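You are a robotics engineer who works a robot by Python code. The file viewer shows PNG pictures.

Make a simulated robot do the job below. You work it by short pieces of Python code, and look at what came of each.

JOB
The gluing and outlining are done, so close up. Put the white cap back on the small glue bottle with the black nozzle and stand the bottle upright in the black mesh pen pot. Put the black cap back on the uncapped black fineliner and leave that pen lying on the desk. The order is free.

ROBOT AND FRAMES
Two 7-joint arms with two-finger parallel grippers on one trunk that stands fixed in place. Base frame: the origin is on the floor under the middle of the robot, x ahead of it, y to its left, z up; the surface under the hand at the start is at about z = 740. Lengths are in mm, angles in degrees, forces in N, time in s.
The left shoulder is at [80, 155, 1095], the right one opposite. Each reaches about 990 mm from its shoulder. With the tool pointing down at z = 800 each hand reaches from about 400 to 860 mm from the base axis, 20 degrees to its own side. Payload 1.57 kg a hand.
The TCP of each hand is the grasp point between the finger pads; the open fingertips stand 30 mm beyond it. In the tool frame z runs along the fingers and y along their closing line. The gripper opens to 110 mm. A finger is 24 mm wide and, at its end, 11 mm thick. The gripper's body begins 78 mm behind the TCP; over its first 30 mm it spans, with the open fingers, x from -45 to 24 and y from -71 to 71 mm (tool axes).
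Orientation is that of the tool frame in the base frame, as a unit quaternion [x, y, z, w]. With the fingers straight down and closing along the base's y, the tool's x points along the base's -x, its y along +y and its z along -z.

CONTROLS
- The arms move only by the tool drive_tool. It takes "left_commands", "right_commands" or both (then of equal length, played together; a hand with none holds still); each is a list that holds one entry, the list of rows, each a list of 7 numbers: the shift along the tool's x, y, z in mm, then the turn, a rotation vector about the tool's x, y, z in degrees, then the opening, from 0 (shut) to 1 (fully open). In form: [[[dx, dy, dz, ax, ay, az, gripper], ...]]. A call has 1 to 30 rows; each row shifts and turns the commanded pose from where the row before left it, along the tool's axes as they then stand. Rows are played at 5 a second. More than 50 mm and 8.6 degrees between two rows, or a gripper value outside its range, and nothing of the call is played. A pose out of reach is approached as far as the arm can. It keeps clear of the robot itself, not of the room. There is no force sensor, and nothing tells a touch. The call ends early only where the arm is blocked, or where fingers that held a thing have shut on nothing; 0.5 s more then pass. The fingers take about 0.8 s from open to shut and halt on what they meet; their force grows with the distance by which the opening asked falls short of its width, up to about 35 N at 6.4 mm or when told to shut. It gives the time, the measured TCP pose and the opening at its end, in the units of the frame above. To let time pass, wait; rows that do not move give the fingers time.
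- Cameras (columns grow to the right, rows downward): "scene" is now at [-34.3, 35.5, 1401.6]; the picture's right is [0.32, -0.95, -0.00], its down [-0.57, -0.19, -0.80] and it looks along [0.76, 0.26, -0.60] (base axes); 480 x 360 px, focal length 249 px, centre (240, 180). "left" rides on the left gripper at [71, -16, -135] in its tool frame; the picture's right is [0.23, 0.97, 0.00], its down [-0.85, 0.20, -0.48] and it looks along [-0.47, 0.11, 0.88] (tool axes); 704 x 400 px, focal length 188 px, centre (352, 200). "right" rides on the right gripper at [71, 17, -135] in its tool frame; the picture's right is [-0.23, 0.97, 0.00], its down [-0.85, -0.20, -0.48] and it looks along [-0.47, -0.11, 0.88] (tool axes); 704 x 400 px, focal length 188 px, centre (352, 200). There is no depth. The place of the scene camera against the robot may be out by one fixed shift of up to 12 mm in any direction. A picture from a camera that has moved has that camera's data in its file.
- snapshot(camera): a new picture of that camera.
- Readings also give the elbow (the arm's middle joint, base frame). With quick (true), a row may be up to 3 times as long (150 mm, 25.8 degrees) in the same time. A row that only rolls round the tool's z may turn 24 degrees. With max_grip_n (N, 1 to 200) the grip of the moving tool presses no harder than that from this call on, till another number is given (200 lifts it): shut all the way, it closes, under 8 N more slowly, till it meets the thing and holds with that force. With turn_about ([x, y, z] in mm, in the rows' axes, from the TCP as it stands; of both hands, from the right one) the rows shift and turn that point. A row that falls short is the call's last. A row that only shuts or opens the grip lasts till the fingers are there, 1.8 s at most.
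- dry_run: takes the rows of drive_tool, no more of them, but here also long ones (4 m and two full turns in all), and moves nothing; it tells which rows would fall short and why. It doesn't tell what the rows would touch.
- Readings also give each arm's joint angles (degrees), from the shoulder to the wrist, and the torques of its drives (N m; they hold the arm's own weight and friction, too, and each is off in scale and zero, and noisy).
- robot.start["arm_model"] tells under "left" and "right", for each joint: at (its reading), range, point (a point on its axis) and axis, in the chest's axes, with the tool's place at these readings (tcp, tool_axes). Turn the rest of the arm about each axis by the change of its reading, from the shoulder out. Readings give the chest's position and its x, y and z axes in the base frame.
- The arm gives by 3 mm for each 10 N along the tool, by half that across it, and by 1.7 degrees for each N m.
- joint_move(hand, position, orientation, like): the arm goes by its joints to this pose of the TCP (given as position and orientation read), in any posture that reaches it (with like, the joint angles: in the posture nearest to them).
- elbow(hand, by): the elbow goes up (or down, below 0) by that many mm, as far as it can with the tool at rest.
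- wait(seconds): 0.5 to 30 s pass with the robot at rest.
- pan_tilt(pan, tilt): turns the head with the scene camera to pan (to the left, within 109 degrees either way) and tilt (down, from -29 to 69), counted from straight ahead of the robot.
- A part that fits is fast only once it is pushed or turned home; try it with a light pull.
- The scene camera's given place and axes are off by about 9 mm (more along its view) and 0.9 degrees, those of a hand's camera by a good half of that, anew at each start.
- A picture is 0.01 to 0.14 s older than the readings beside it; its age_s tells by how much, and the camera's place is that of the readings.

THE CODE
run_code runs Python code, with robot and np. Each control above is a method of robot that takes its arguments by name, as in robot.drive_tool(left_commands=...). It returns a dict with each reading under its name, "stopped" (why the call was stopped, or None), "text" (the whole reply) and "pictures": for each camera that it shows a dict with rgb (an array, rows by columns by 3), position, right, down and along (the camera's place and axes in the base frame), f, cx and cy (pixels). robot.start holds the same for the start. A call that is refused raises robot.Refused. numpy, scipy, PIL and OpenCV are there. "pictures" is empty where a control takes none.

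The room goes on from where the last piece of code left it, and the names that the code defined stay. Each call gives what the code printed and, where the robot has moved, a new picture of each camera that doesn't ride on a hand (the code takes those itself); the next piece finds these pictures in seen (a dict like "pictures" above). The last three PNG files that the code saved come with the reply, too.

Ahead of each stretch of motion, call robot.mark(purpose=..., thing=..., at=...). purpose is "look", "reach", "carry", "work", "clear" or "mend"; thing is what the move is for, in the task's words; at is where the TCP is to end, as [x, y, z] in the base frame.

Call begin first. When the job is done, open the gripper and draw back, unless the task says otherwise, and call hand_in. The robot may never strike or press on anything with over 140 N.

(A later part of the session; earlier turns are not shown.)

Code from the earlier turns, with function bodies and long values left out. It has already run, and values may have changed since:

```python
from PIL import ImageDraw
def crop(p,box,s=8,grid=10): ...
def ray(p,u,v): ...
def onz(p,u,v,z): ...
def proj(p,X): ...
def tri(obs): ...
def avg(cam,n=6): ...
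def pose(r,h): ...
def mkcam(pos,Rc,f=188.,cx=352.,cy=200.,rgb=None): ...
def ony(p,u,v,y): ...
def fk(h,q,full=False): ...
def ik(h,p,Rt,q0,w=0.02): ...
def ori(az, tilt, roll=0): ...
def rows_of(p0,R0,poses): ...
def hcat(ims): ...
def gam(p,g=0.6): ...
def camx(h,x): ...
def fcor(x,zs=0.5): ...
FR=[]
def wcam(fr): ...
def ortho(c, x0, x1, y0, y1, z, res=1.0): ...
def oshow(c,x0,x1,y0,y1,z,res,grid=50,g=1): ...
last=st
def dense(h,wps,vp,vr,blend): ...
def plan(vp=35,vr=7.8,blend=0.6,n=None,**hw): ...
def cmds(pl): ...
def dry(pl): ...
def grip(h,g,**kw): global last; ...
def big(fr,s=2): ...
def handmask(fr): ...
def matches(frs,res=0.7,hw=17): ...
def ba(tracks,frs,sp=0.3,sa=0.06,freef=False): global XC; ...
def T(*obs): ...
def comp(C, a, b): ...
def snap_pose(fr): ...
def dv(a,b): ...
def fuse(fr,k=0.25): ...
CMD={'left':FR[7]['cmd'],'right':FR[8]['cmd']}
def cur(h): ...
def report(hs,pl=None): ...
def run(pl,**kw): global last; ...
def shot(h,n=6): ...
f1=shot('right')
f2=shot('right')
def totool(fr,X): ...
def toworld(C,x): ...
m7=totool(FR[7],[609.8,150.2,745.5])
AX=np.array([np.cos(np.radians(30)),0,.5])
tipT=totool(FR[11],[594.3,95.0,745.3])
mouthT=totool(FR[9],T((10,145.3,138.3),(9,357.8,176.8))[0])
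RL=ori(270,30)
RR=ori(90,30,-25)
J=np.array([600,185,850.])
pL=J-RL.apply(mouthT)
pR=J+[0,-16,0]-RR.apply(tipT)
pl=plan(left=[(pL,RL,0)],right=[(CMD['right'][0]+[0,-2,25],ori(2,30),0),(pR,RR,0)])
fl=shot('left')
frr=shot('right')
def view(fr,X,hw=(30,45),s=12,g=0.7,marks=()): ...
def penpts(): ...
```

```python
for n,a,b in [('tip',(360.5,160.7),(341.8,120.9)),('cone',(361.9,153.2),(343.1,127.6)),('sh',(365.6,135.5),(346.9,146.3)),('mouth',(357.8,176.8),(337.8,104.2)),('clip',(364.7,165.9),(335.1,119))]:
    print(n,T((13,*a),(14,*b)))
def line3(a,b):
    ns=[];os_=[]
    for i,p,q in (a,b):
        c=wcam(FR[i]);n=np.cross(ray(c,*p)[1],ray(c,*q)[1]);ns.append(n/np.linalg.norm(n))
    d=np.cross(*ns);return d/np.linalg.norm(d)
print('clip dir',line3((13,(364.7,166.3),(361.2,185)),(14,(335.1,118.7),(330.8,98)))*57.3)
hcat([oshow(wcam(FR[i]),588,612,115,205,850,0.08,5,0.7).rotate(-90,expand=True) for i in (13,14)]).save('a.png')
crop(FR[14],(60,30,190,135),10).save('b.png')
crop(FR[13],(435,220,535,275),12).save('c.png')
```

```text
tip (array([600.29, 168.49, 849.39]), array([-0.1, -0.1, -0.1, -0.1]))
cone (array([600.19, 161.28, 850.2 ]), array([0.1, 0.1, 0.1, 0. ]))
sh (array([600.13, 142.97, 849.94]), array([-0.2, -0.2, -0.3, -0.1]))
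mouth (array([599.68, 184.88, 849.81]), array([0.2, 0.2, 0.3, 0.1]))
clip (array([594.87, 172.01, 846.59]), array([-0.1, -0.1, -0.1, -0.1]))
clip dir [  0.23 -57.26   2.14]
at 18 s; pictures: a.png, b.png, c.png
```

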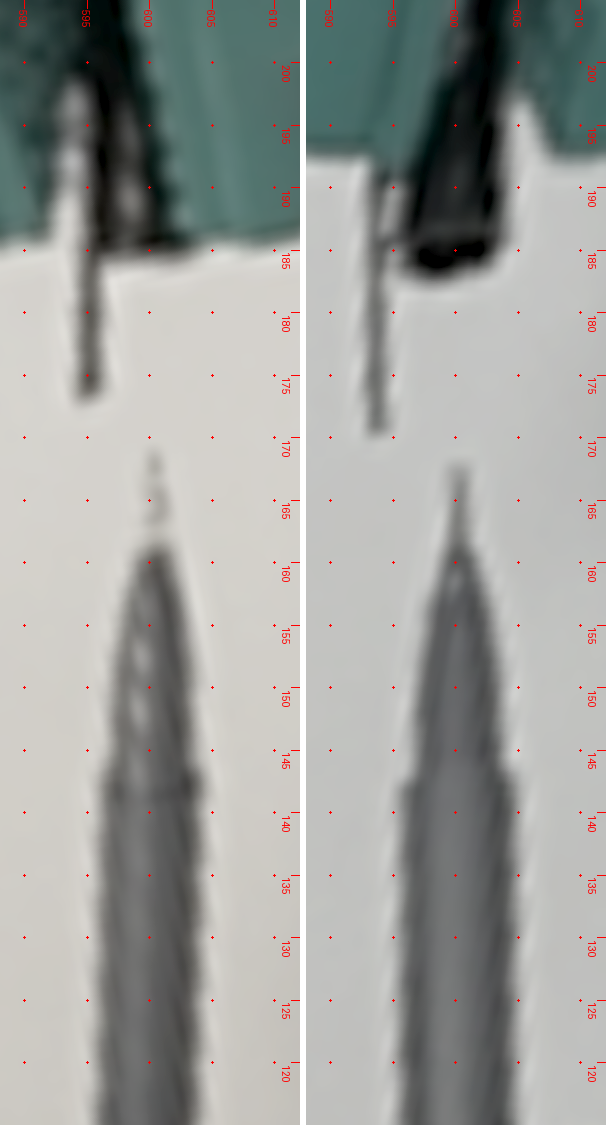

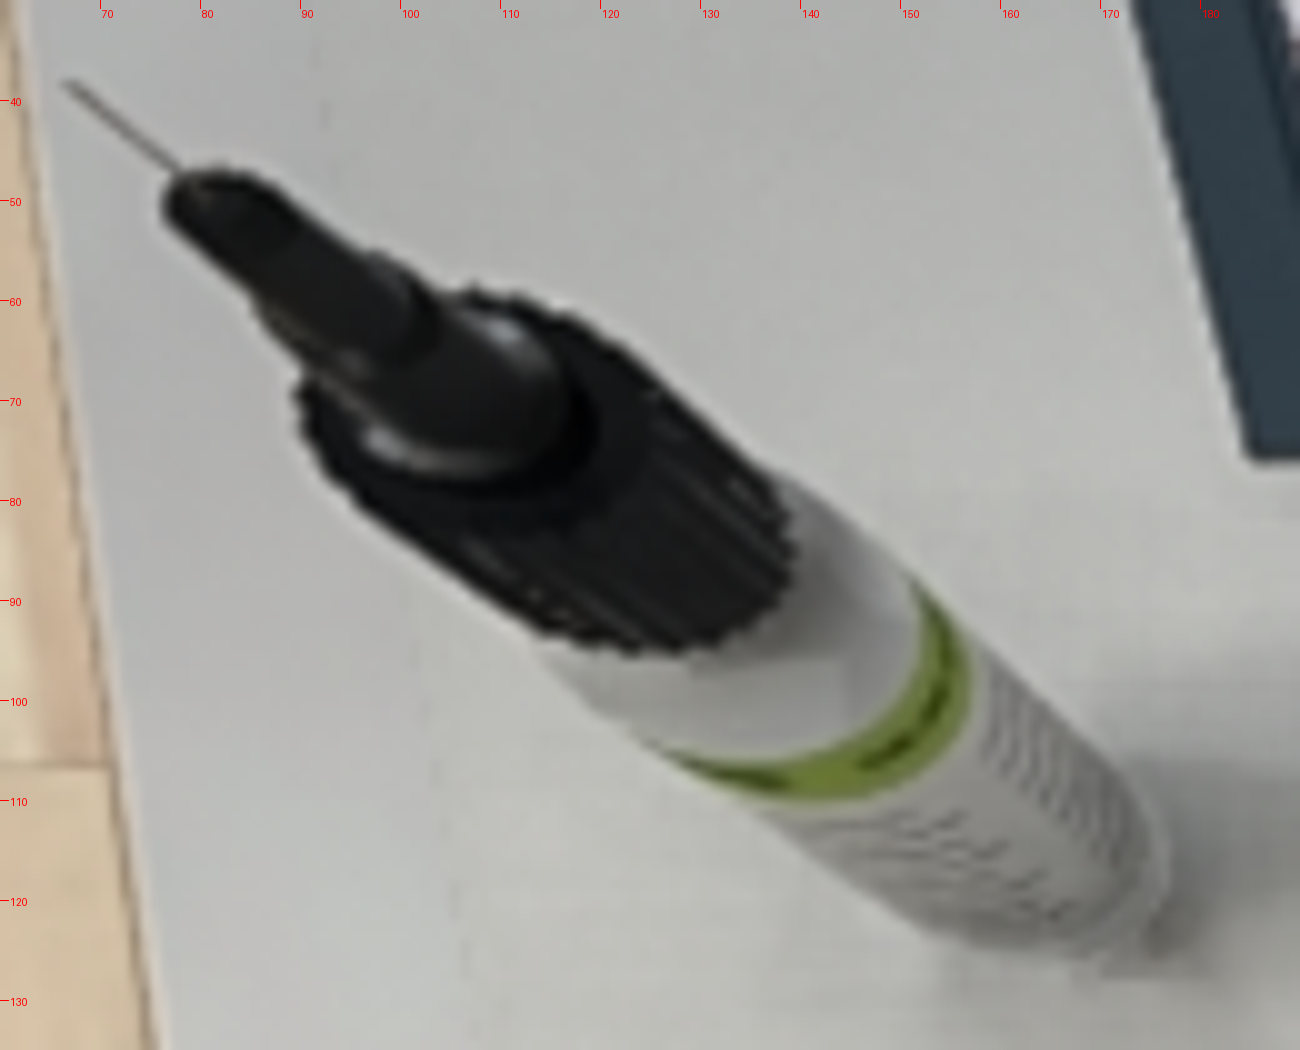

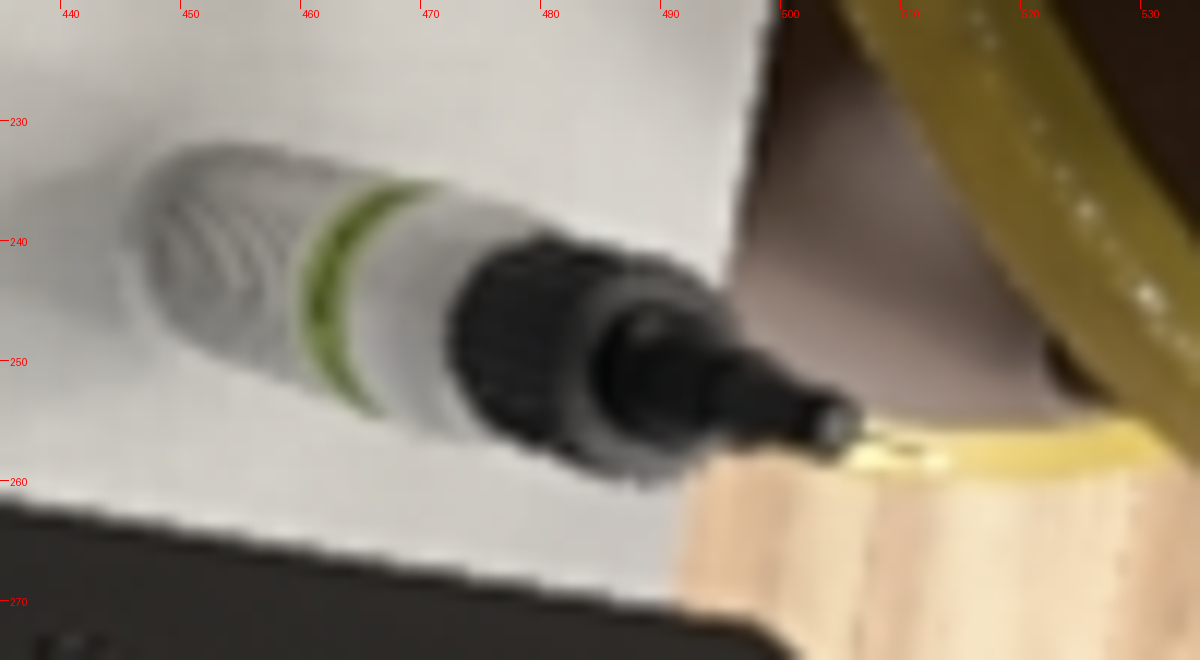

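```python
pL0=CMD['left'][0].copy()
robot.mark(purpose='work',thing='black cap',at=[float(v) for v in pL0+[0.5,-47,0]])
run(plan(vp=7,left=[(pL0+[0.5,-8,0],RL,0),(pL0+[0.5,-36,0],RL,0)]));report(['right'])
def pair(name='a.png',y0=105,y1=200):
    fl=shot('left');frr=shot('right')
    hcat([oshow(wcam(f),582,618,y0,y1,850,0.1,5,0.7).rotate(-90,expand=True) for f in (fl,frr)]).save(name)
pair()
def force(h,r,r0):
    q=np.array(r[h+'_joint angles']);p,Rr=fk(h,q);pt=mouthT
    Jm=np.array([(toworld(fk(h,q+np.eye(7)[i]*0.01),pt)-toworld((p,Rr),pt))/np.radians(0.01)/1000 for i in range(7)])
    w=np.array([1,1,1,1,4,4,4.]);dt=np.array(r[h+'_joint torques'])-r0[h+'_joint torques']
    return np.linalg.lstsq(Jm*w[:,None],dt*w,rcond=None)[0]
r0=last
```

```text
left cmd [599.48 175.11 877.44] read-cmd [ 0.12 -0.41  0.36  0.08  0.16  0.29] w 9.1 
   q [24.9, 42.3, 13.5, 100.4, 16.0, 44.4, 63.7] elbow [348.7, 309.3, 1334.5] tq [-4.97, -21.21, 3.05, -4.59, 0.63, 0.15, 0.19]
t 20.0 stopped None
right cmd [588.25  86.42 875.2 ] read-cmd [-1.55 -1.22 -0.6   0.15 -0.1  -0.01] w 7.9 
   q [5.5, 43.8, 25.2, 121.3, -4.6, -8.7, 95.3] elbow [376.3, -208.1, 1348.6] tq [-3.79, -15.97, 1.73, -3.66, -0.24, -0.69, 0.1]
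t 20.0 stopped None
frame 15 left snap-cmd [ 0.18  0.53 -0.39  0.05  0.14  0.37]
frame 16 right snap-cmd [-0.15  0.58  0.6   0.06 -0.1  -0.04]
at 20 s; pictures: scene, a.png
```

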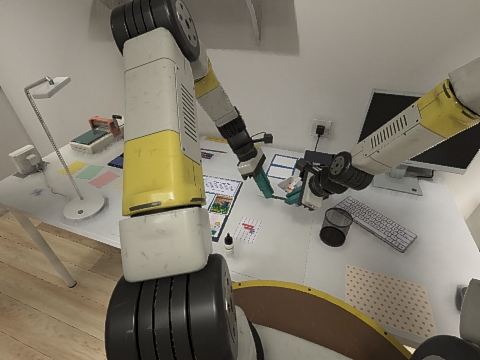

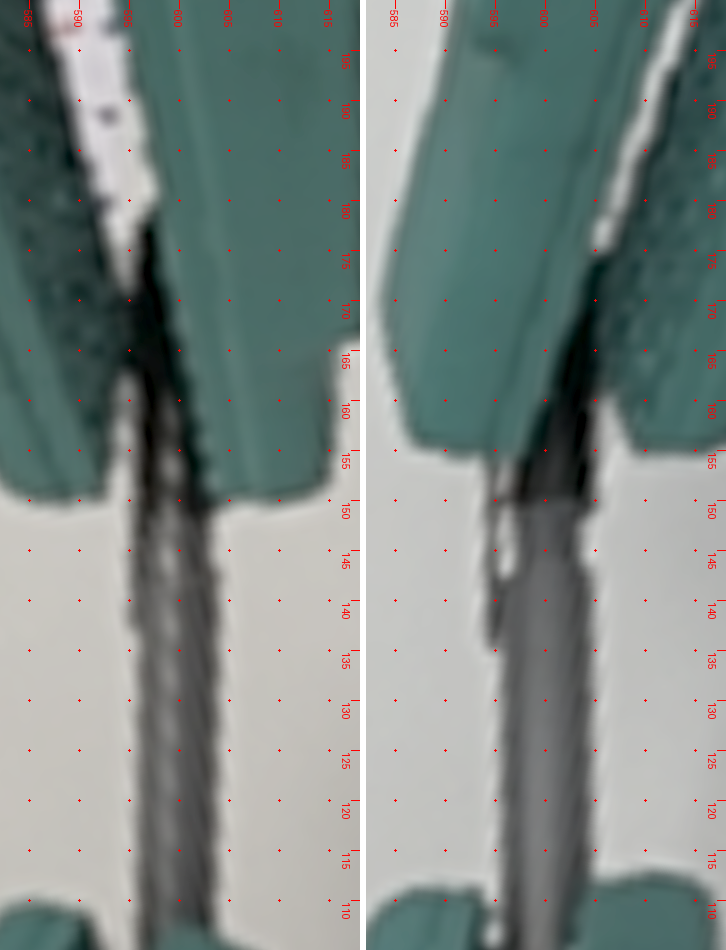

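```python
run(plan(vp=3,left=[(pL0+[0.5,-47.5,0],RL,0)]));report(['right'])
print(force('left',last,r0),force('right',last,r0))
pair()
hcat([crop(gam(FR[i]),(325,115,370,190),10,5) for i in (14,16,18)]).save('b.png')
hcat([crop(gam(FR[i]),(335,130,380,215),10,5) for i in (13,15,17)]).save('c.png')
```

```text
left cmd [599.48 163.61 877.44] read-cmd [-0.38  3.29 -0.44  0.41  0.03  0.41] w 9.1 
   q [23.9, 42.1, 13.3, 101.0, 16.1, 43.4, 64.5] elbow [350.5, 303.9, 1341.7] tq [-8.56, -19.85, 6.44, -3.89, 1.51, 0.68, 0.18]
t 21.3 stopped None
right cmd [588.25  86.42 875.2 ] read-cmd [ 0.25 -3.72  0.5  -0.27 -0.05 -0.01] w 7.9 
   q [5.7, 43.6, 25.1, 121.3, -4.7, -8.4, 95.1] elbow [376.2, -211.8, 1347.5] tq [-8.85, -14.55, 5.1, -2.91, -0.5, -0.51, 0.13]
t 21.3 stopped None
[ 0.57 -6.56 -0.6 ] [-0.81  8.17 -1.27]
frame 17 left snap-cmd [ 0.16  3.14 -1.15  0.37  0.04  0.5 ]
frame 18 right snap-cmd [ 1.4  -3.58  2.41 -0.31 -0.04 -0.08]
at 21 s; pictures: scene, a.png, b.png, c.png
```

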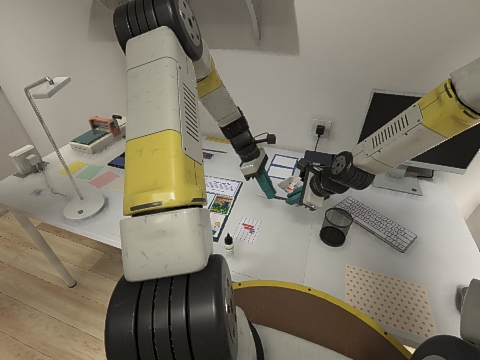

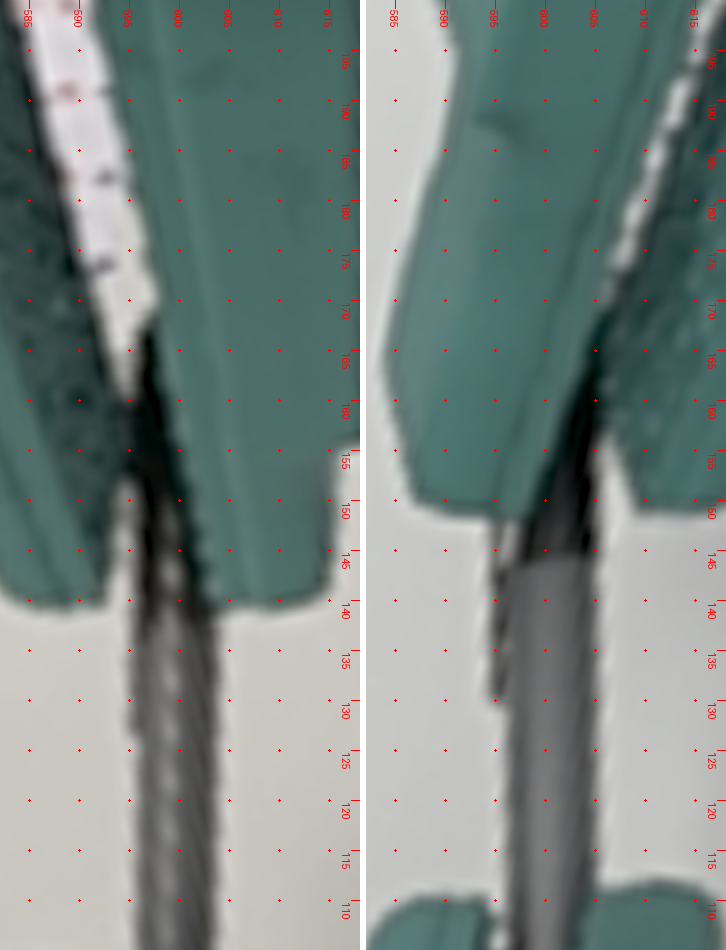

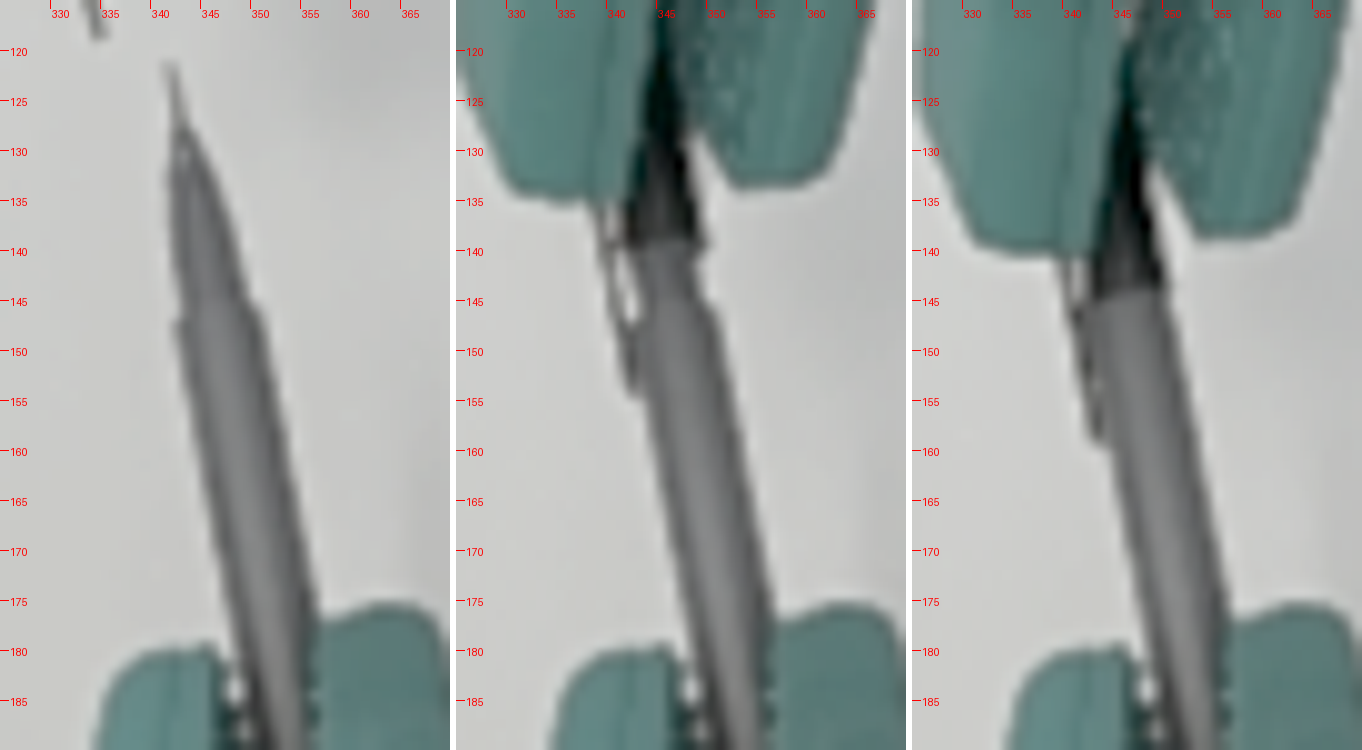

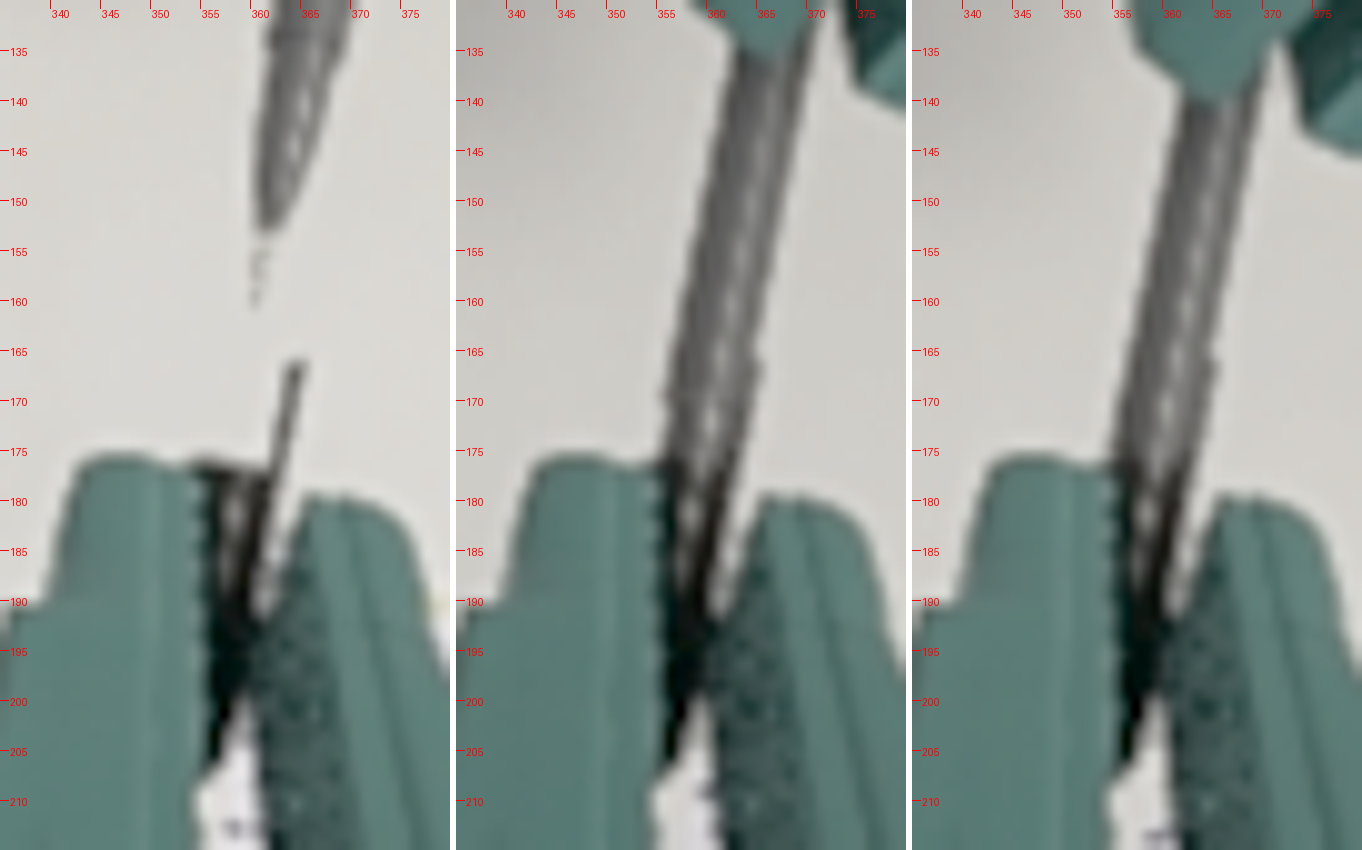

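```python
run(plan(vp=3,left=[(pL0+[0.5,-54.5,0],RL,0)]));report(['right'])
print(force('left',last,r0),force('right',last,r0))
pair()
hcat([crop(gam(FR[i]),(325,115,370,190),10,5) for i in (16,18,20)]).save('b.png')
hcat([crop(gam(FR[i]),(335,130,380,215),10,5) for i in (15,17,19)]).save('c.png')
```

```text
left cmd [599.48 156.61 877.44] read-cmd [ 0.32  5.49 -0.64  0.75 -0.11  0.53] w 9.1 
   q [23.1, 41.9, 13.1, 101.3, 16.0, 42.8, 65.2] elbow [351.6, 301.6, 1343.8] tq [-11.32, -18.84, 10.13, -2.65, 2.57, 1.31, 0.22]
t 22.5 stopped None
right cmd [588.25  86.42 875.2 ] read-cmd [-0.75 -7.12 -0.4  -0.47 -0.06 -0.31] w 7.9 
   q [5.6, 43.3, 24.7, 121.5, -4.6, -8.5, 95.2] elbow [376.7, -209.5, 1350.7] tq [-12.37, -14.12, 7.66, -2.68, -0.87, -0.46, 0.06]
t 22.5 stopped None
[  0.76 -13.11  -0.3 ] [-1.7  13.62 -0.77]
frame 19 left snap-cmd [ 0.58  4.37 -1.31  0.91 -0.    0.53]
frame 20 right snap-cmd [ 1.64 -6.42  1.59 -0.51 -0.04 -0.45]
at 22 s; pictures: scene, a.png, b.png, c.png
```

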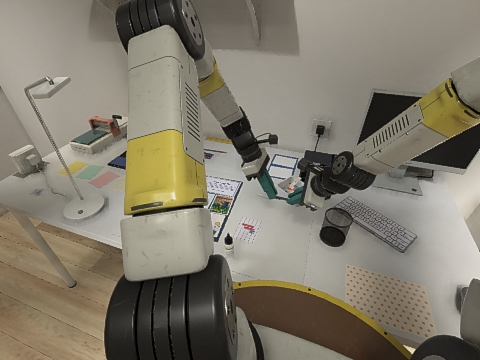

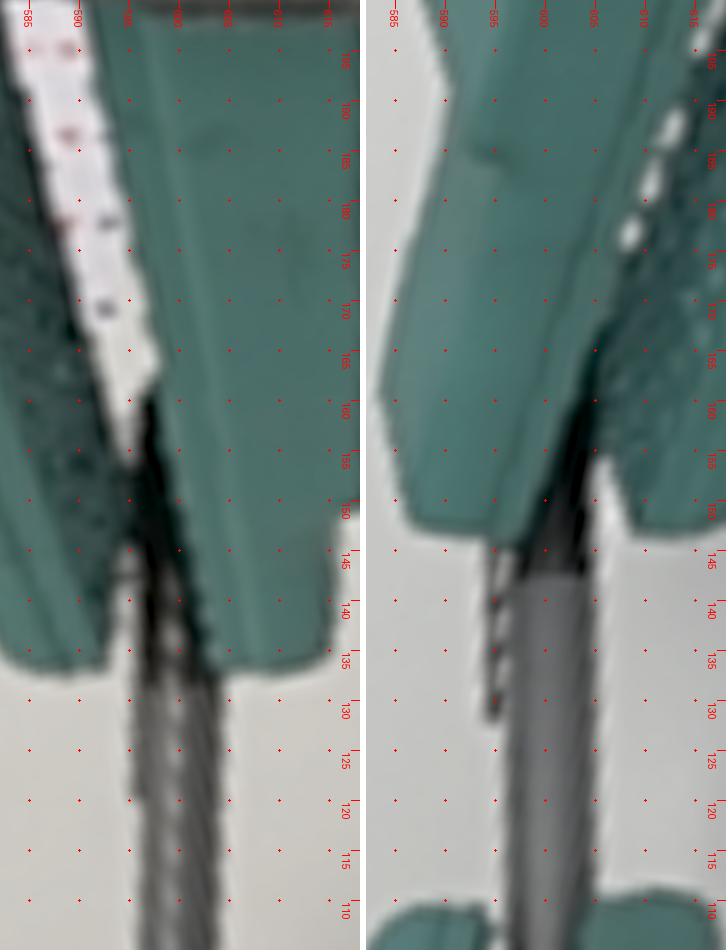

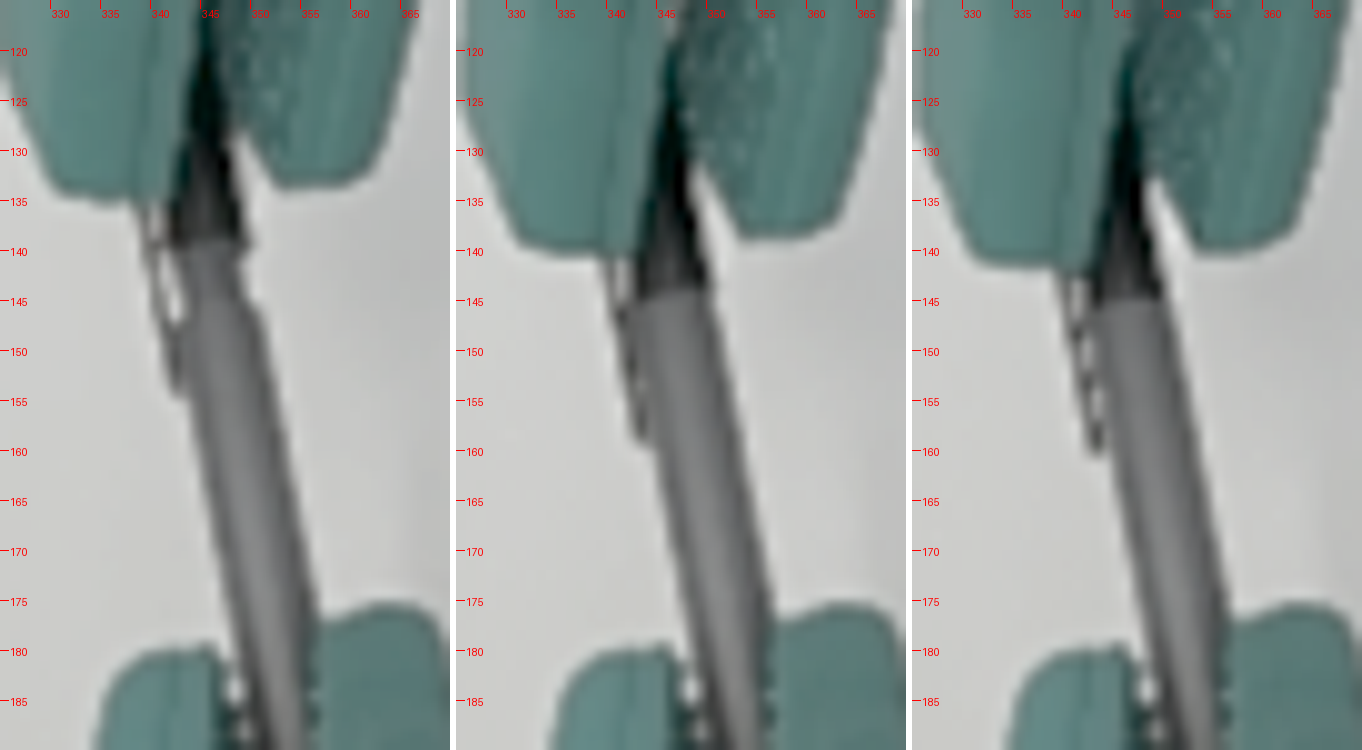

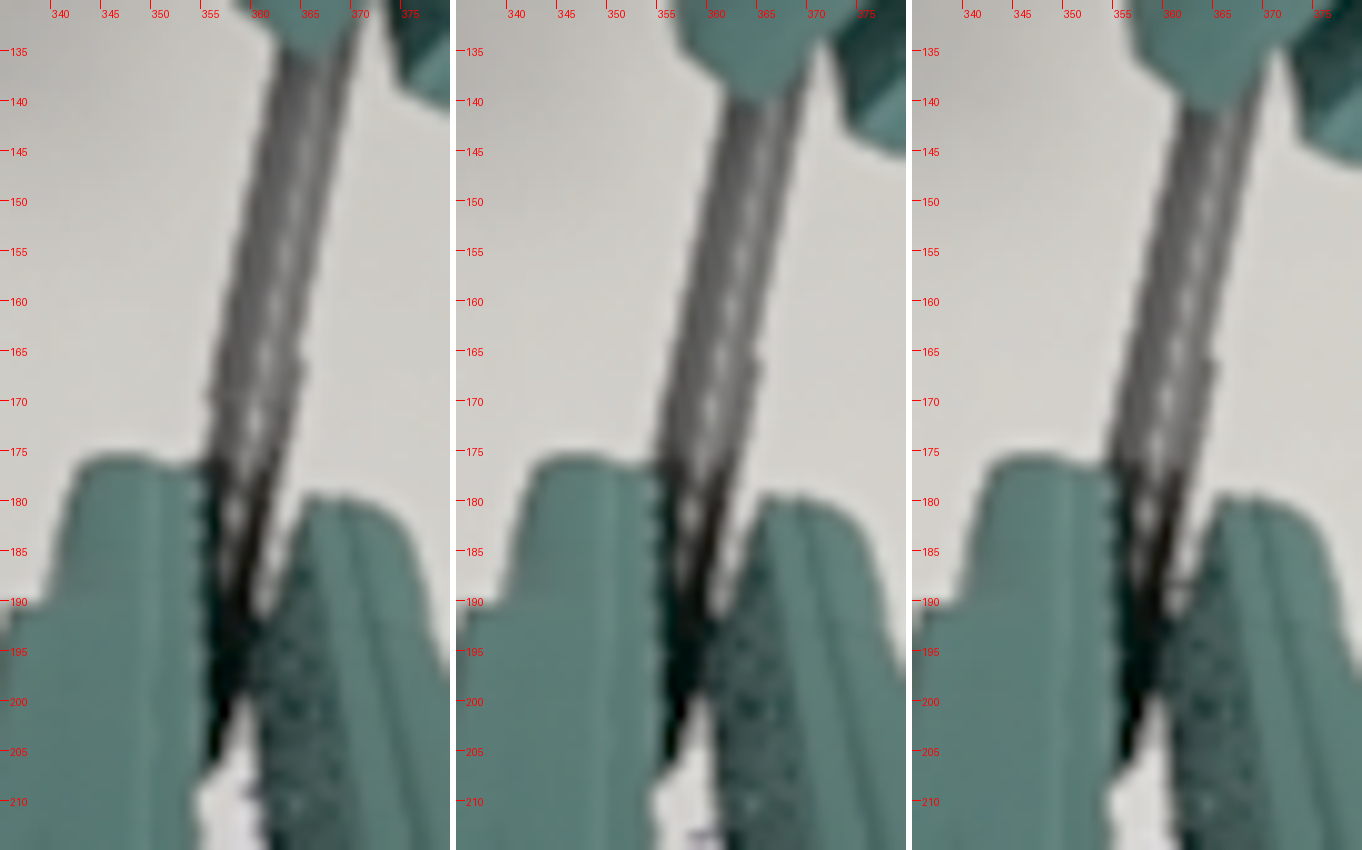

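```python
run(plan(vp=4,left=[(pL0+[0.5,-39.3,0],RL,0)]));report(['right'])
print(force('left',last,r0),force('right',last,r0))
pair()
hcat([crop(gam(FR[i]),(325,115,370,190),10,5) for i in (18,20,22)]).save('b.png')
hcat([crop(gam(FR[i]),(335,130,380,215),10,5) for i in (17,19,21)]).save('c.png')
```

```text
left cmd [599.48 171.81 877.44] read-cmd [-0.78 -1.61  0.76 -0.08  0.12  0.14] w 9.1 
   q [24.5, 42.3, 13.4, 100.6, 16.4, 44.1, 63.7] elbow [347.5, 309.6, 1338.6] tq [-3.43, -21.17, 2.16, -5.88, 0.41, -0.22, 0.06]
t 23.8 stopped None
right cmd [588.25  86.42 875.2 ] read-cmd [-1.05 -0.82 -0.4   0.13 -0.33  0.18] w 7.9 
   q [5.6, 43.8, 25.3, 121.2, -4.8, -8.6, 95.2] elbow [378.3, -207.7, 1345.7] tq [-1.78, -15.51, 2.41, -2.86, -0.23, -0.17, 0.06]
t 23.8 stopped None
[ 0.74  2.1  -0.23] [-2.21 -2.23  0.86]
frame 21 left snap-cmd [-1.87 -2.36 -1.15 -0.12  0.23  0.21]
frame 22 right snap-cmd [-0.38  0.54  1.53  0.07 -0.14  0.11]
at 24 s; pictures: scene, a.png, b.png, c.png
```

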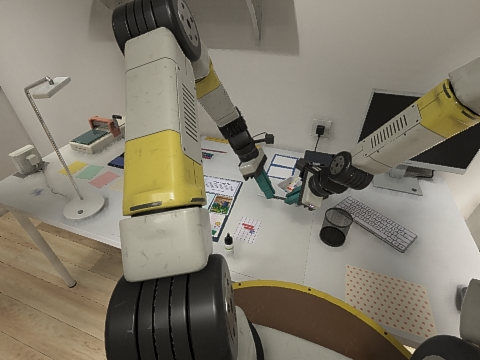

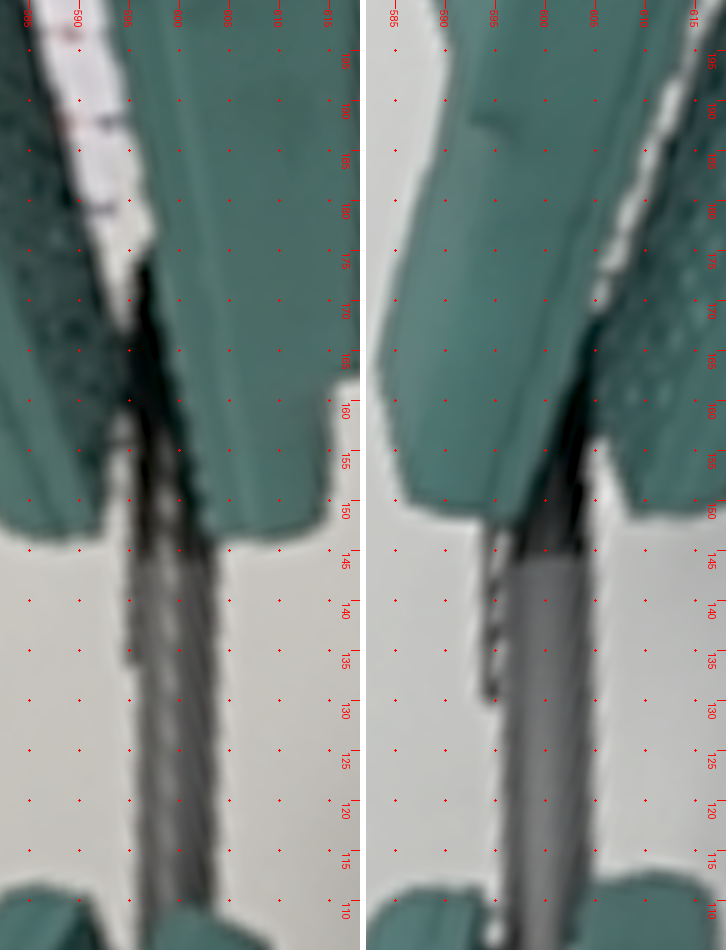

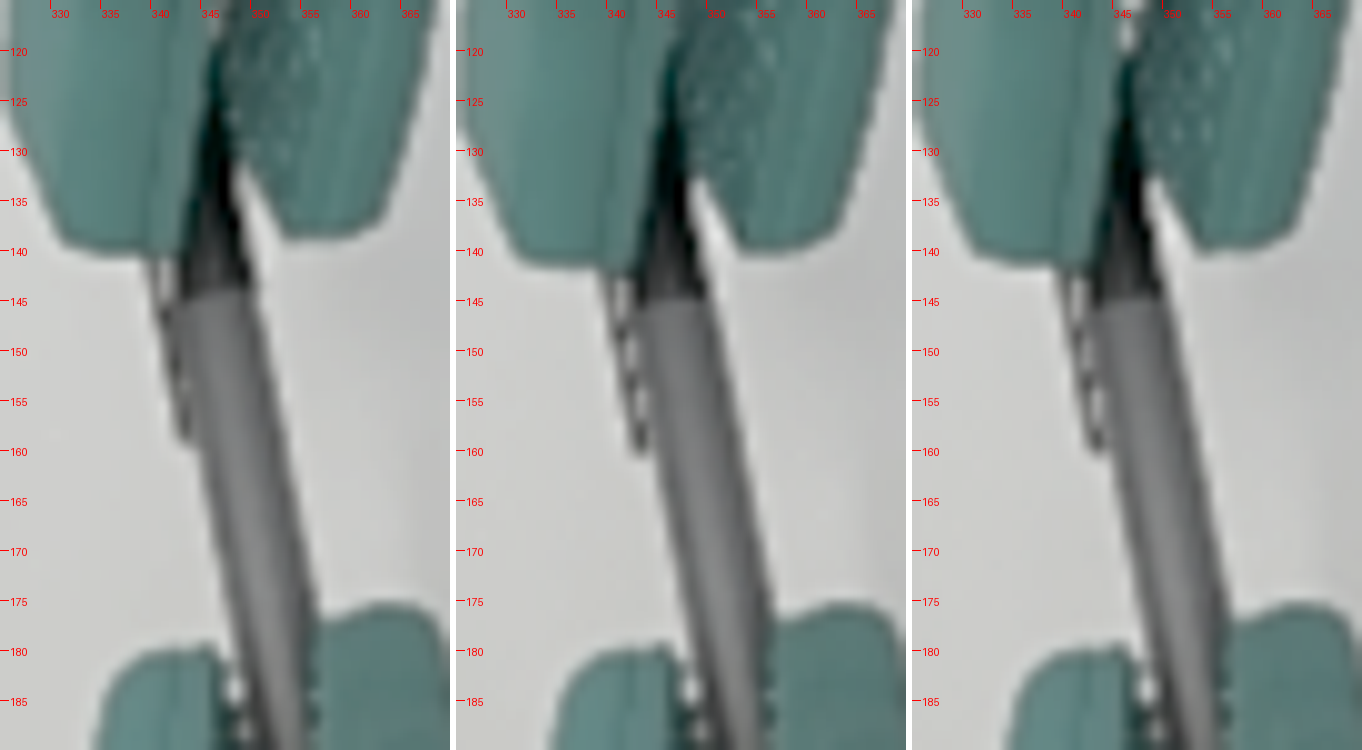

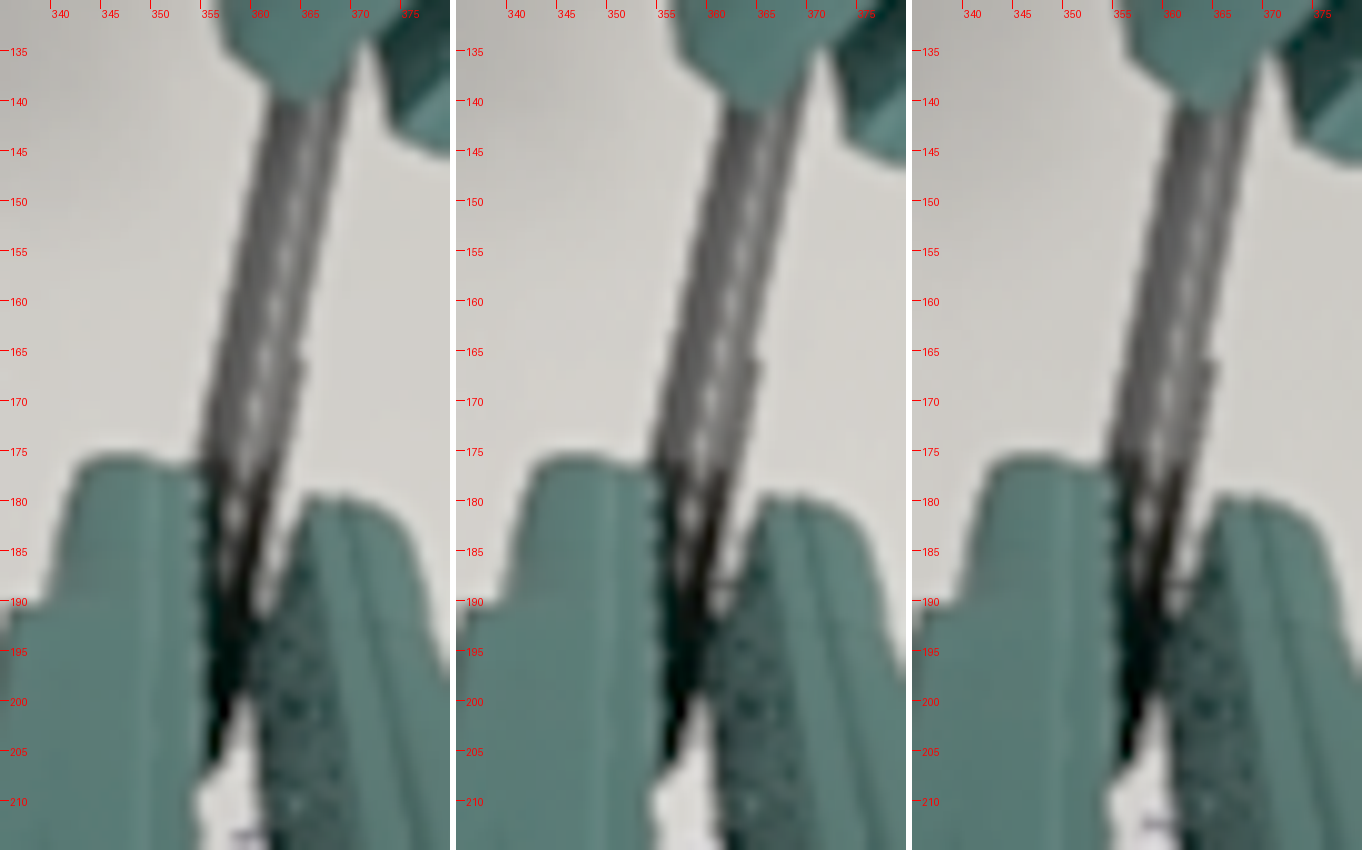

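```python
robot.mark(purpose='clear',thing='black cap',at=[float(v) for v in CMD['left'][0]])
grip('left',0.3)
shot('right');crop(gam(FR[-1]),(310,95,385,190),10,5).save('c.png')
frs=[0,1,2,3,4,5,9,10,11,13,14]
FR[14]['ex']=[(310,0,385,125)];FR[10]['ex']=[(0,75,160,185)];FR[11]['ex']=[(0,90,120,195)];FR[13]['ex']=[(355,0,495,110)]
tr=matches(frs);x=ba(tr,frs,sp=0.5,sa=0.1)
print('needle tip',T((14,66.5,38),(13,512.5,257.5)))
print('nozzle top',T((14,80.5,49.5),(13,504.5,255.5),(3,146.8,7),(0,286.5,115.5)))
print('collar top',T((14,107,71),(13,489,251)))
hcat([oshow(wcam(FR[i]),690,725,178,240,747.5,0.13,5,1.5) for i in (2,4,10)]).save('a.png')
hcat([oshow(wcam(FR[i]),690,725,178,240,747.5,0.13,5,1.5) for i in (9,13,14)]).save('b.png')
```

```text
left cmd [599.48 171.81 877.44] read-cmd [ 0.42 -0.61  0.26 -0.16  0.2   0.11] w 33.2 
   q [24.6, 42.4, 13.4, 100.3, 16.3, 44.5, 63.6] elbow [347.8, 307.4, 1337.8] tq [-4.97, -21.11, 3.71, -3.85, 0.64, 0.21, 0.18]
t 24.6 stopped None
frame 23 right snap-cmd [-0.83 -0.21  1.63 -0.04 -0.04  0.15]
n 74 287 [46 31 24 14 32 22  4 44 38  5 27] rms 0.07671717417681358 med 0.029899805239580246 cost 60.179779619402495
L [ 2.25 -4.68  0.33  0.06  0.42  0.83] [0.4  0.24 0.86 0.05 0.06 0.08]
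R [ 3.1  -0.59  4.46  0.39  0.15 -0.32] [0.39 0.26 0.83 0.06 0.06 0.08]
pad [11.25 28.93  0.7 ] [0.16 0.63 0.25] z [742.01 744.36 739.96 741.41] [0.86 0.88 0.97 1.01] df [0. 0.] [0.01 0.01]
[[ 0.03  0.22 -0.65  0.01  0.04 -0.09]
 [-0.07 -0.35 -0.55 -0.04 -0.04  0.03]
 [ 0.04  0.17  0.15  0.01  0.05 -0.08]
 [ 0.05 -0.16 -0.19 -0.06  0.   -0.04]
 [ 0.33  0.07  0.21  0.    0.1  -0.02]
 [ 0.43  0.36  0.46  0.05 -0.07 -0.12]
 [-0.26  0.35  0.2   0.02  0.03  0.13]
 [ 0.15 -0.03 -0.08  0.09 -0.15  0.09]
 [-0.51 -0.25  0.18 -0.07  0.04  0.08]
 [ 0.03 -0.2   0.04 -0.05  0.03  0.15]
 [-0.22 -0.17  0.23  0.02 -0.03 -0.08]]
needle tip (array([413.6 , 236.92, 843.75]), array([1.7, 1. , 0.7, 0.4]))
nozzle top (array([412.15, 237.7 , 833.71]), array([-0.1,  0.4,  1.4,  0.8,  1. ,  1.6,  0.5,  1. ]))
collar top (array([412.78, 237.56, 811.91]), array([1.3, 0.7, 0.6, 0.4]))
at 25 s; pictures: scene, c.png, a.png, b.png
```

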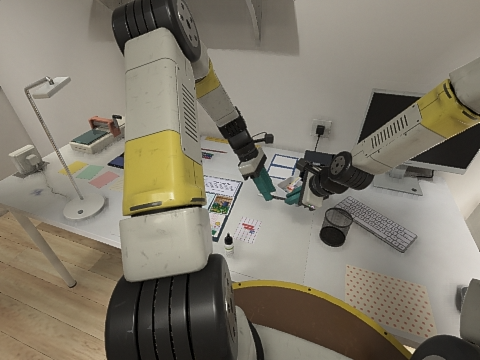

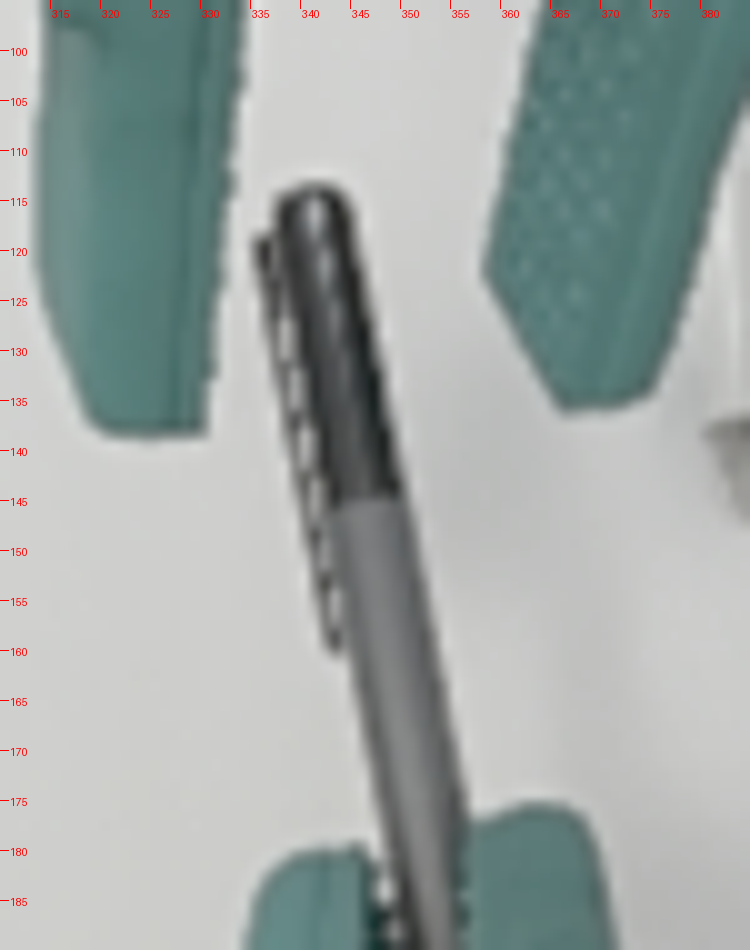

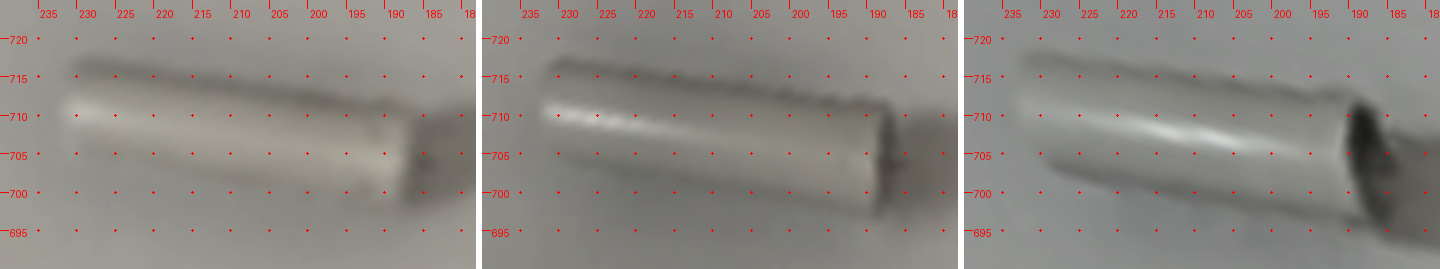

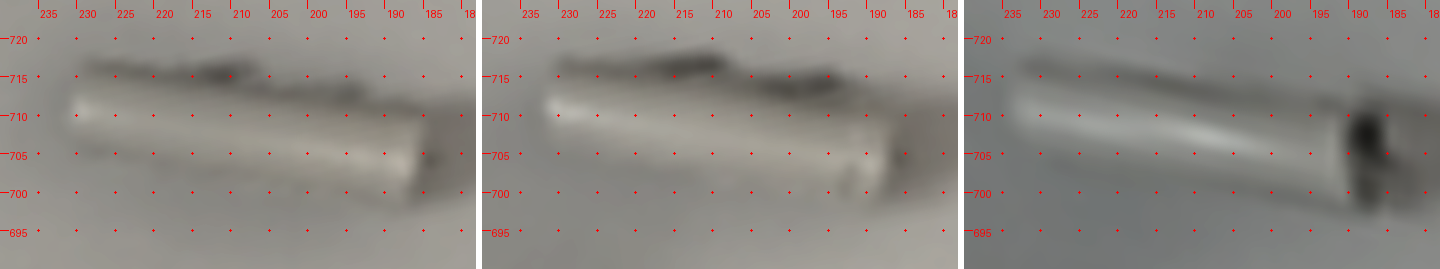

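```python
RW=ori(261.6,45);RP=ori(24,30)
pl=plan(left=[(CMD['left'][0]+[0,28,14],RL,0.3),([713,248,800],RW,0.3)],
        right=[(CMD['right'][0]+[0,-8,-16],RR,0),([514,95,800],RP,0),([512,95,773.6],RP,0)])
dry(pl)
for a,b in zip(pl['left'],pl['right']):
    print(a[1].inv().apply(toworld(b,tipT+5*AX)-a[0]),'rear',toworld(b,tipT-153*AX),'body',toworld(b,[-45,71,-78]))
```

```text
13 rows: every row is in reach
[-13.91  -0.25  30.68] rear [598.26  13.93 844.78] body [632.12   5.72 940.66]
[-8.95  0.78 49.97] rear [590.73  10.02 832.07] body [625.78  -1.08 927.22]
[-2.54  4.05 62.76] rear [575.13  10.71 822.16] body [612.12  -6.5  915.65]
[ 4.1  10.78 68.38] rear [558.13  13.91 814.41] body [596.41 -10.12 905.86]
[11.27 20.13 71.26] rear [541.28  18.28 807.15] body [579.95 -12.64 896.33]
[19.16 30.67 74.16] rear [524.77  23.73 800.33] body [562.93 -14.01 887.07]
[27.67 41.73 78.38] rear [508.74  30.19 793.96] body [545.5  -14.18 878.13]
[36.66 53.18 84.21] rear [493.32  37.6  788.05] body [527.82 -13.12 869.55]
[45.96 65.06 91.69] rear [478.65  45.86 782.59] body [510.04 -10.83 861.37]
[ 55.26  77.44 100.88] rear [464.91  54.8  777.35] body [492.46  -7.34 853.42]
[ 61.12  90.18 113.61] rear [453.69  62.79 768.09] body [477.45  -3.49 841.9 ]
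[ 58.33  99.52 127.68] rear [448.81  65.81 752.34] body [471.07  -1.87 825.34]
[ 56.28 102.55 132.94] rear [447.67  66.36 745.8 ] body [469.65  -1.58 818.65]
at 25 s; pictures: scene
```

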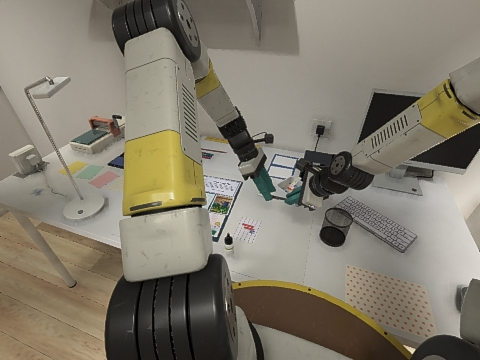

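```python
robot.mark(purpose='carry',thing='capped black fineliner',at=[512,95,773.6])
run(pl)
fl=shot('left');frr=shot('right')
big(frr).save('b.png');big(fl).save('c.png')
oshow(wcam(fl),685,730,175,245,747.7,0.07,5,1.3).save('a.png')
```

```text
left cmd [713. 248. 800.] read-cmd [-0.7   0.2  -1.   -0.09  0.04  0.22] w 33.2 
   q [28.5, 75.9, 15.2, 44.6, 15.5, 80.4, 54.7] elbow [427.2, 340.7, 1130.0] tq [-6.83, -25.93, 3.34, -5.47, 1.0, 0.6, 0.18]
right cmd [512.   95.  773.6] read-cmd [-1.1  -0.9  -1.   -0.26 -0.18  0.3 ] w 7.9 
   q [-8.8, 55.8, 22.8, 129.2, 38.8, -38.9, 132.7] elbow [419.9, -118.1, 1294.9] tq [-4.26, -17.06, 2.31, -1.94, -0.4, -0.36, 0.16]
t 27.7 stopped None
frame 24 left snap-cmd [-0.33 -0.78 -0.69 -0.12 -0.05  0.28]
frame 25 right snap-cmd [-0.42 -0.19  0.73 -0.29  0.02  0.27]
at 28 s; pictures: scene, b.png, c.png, a.png
```

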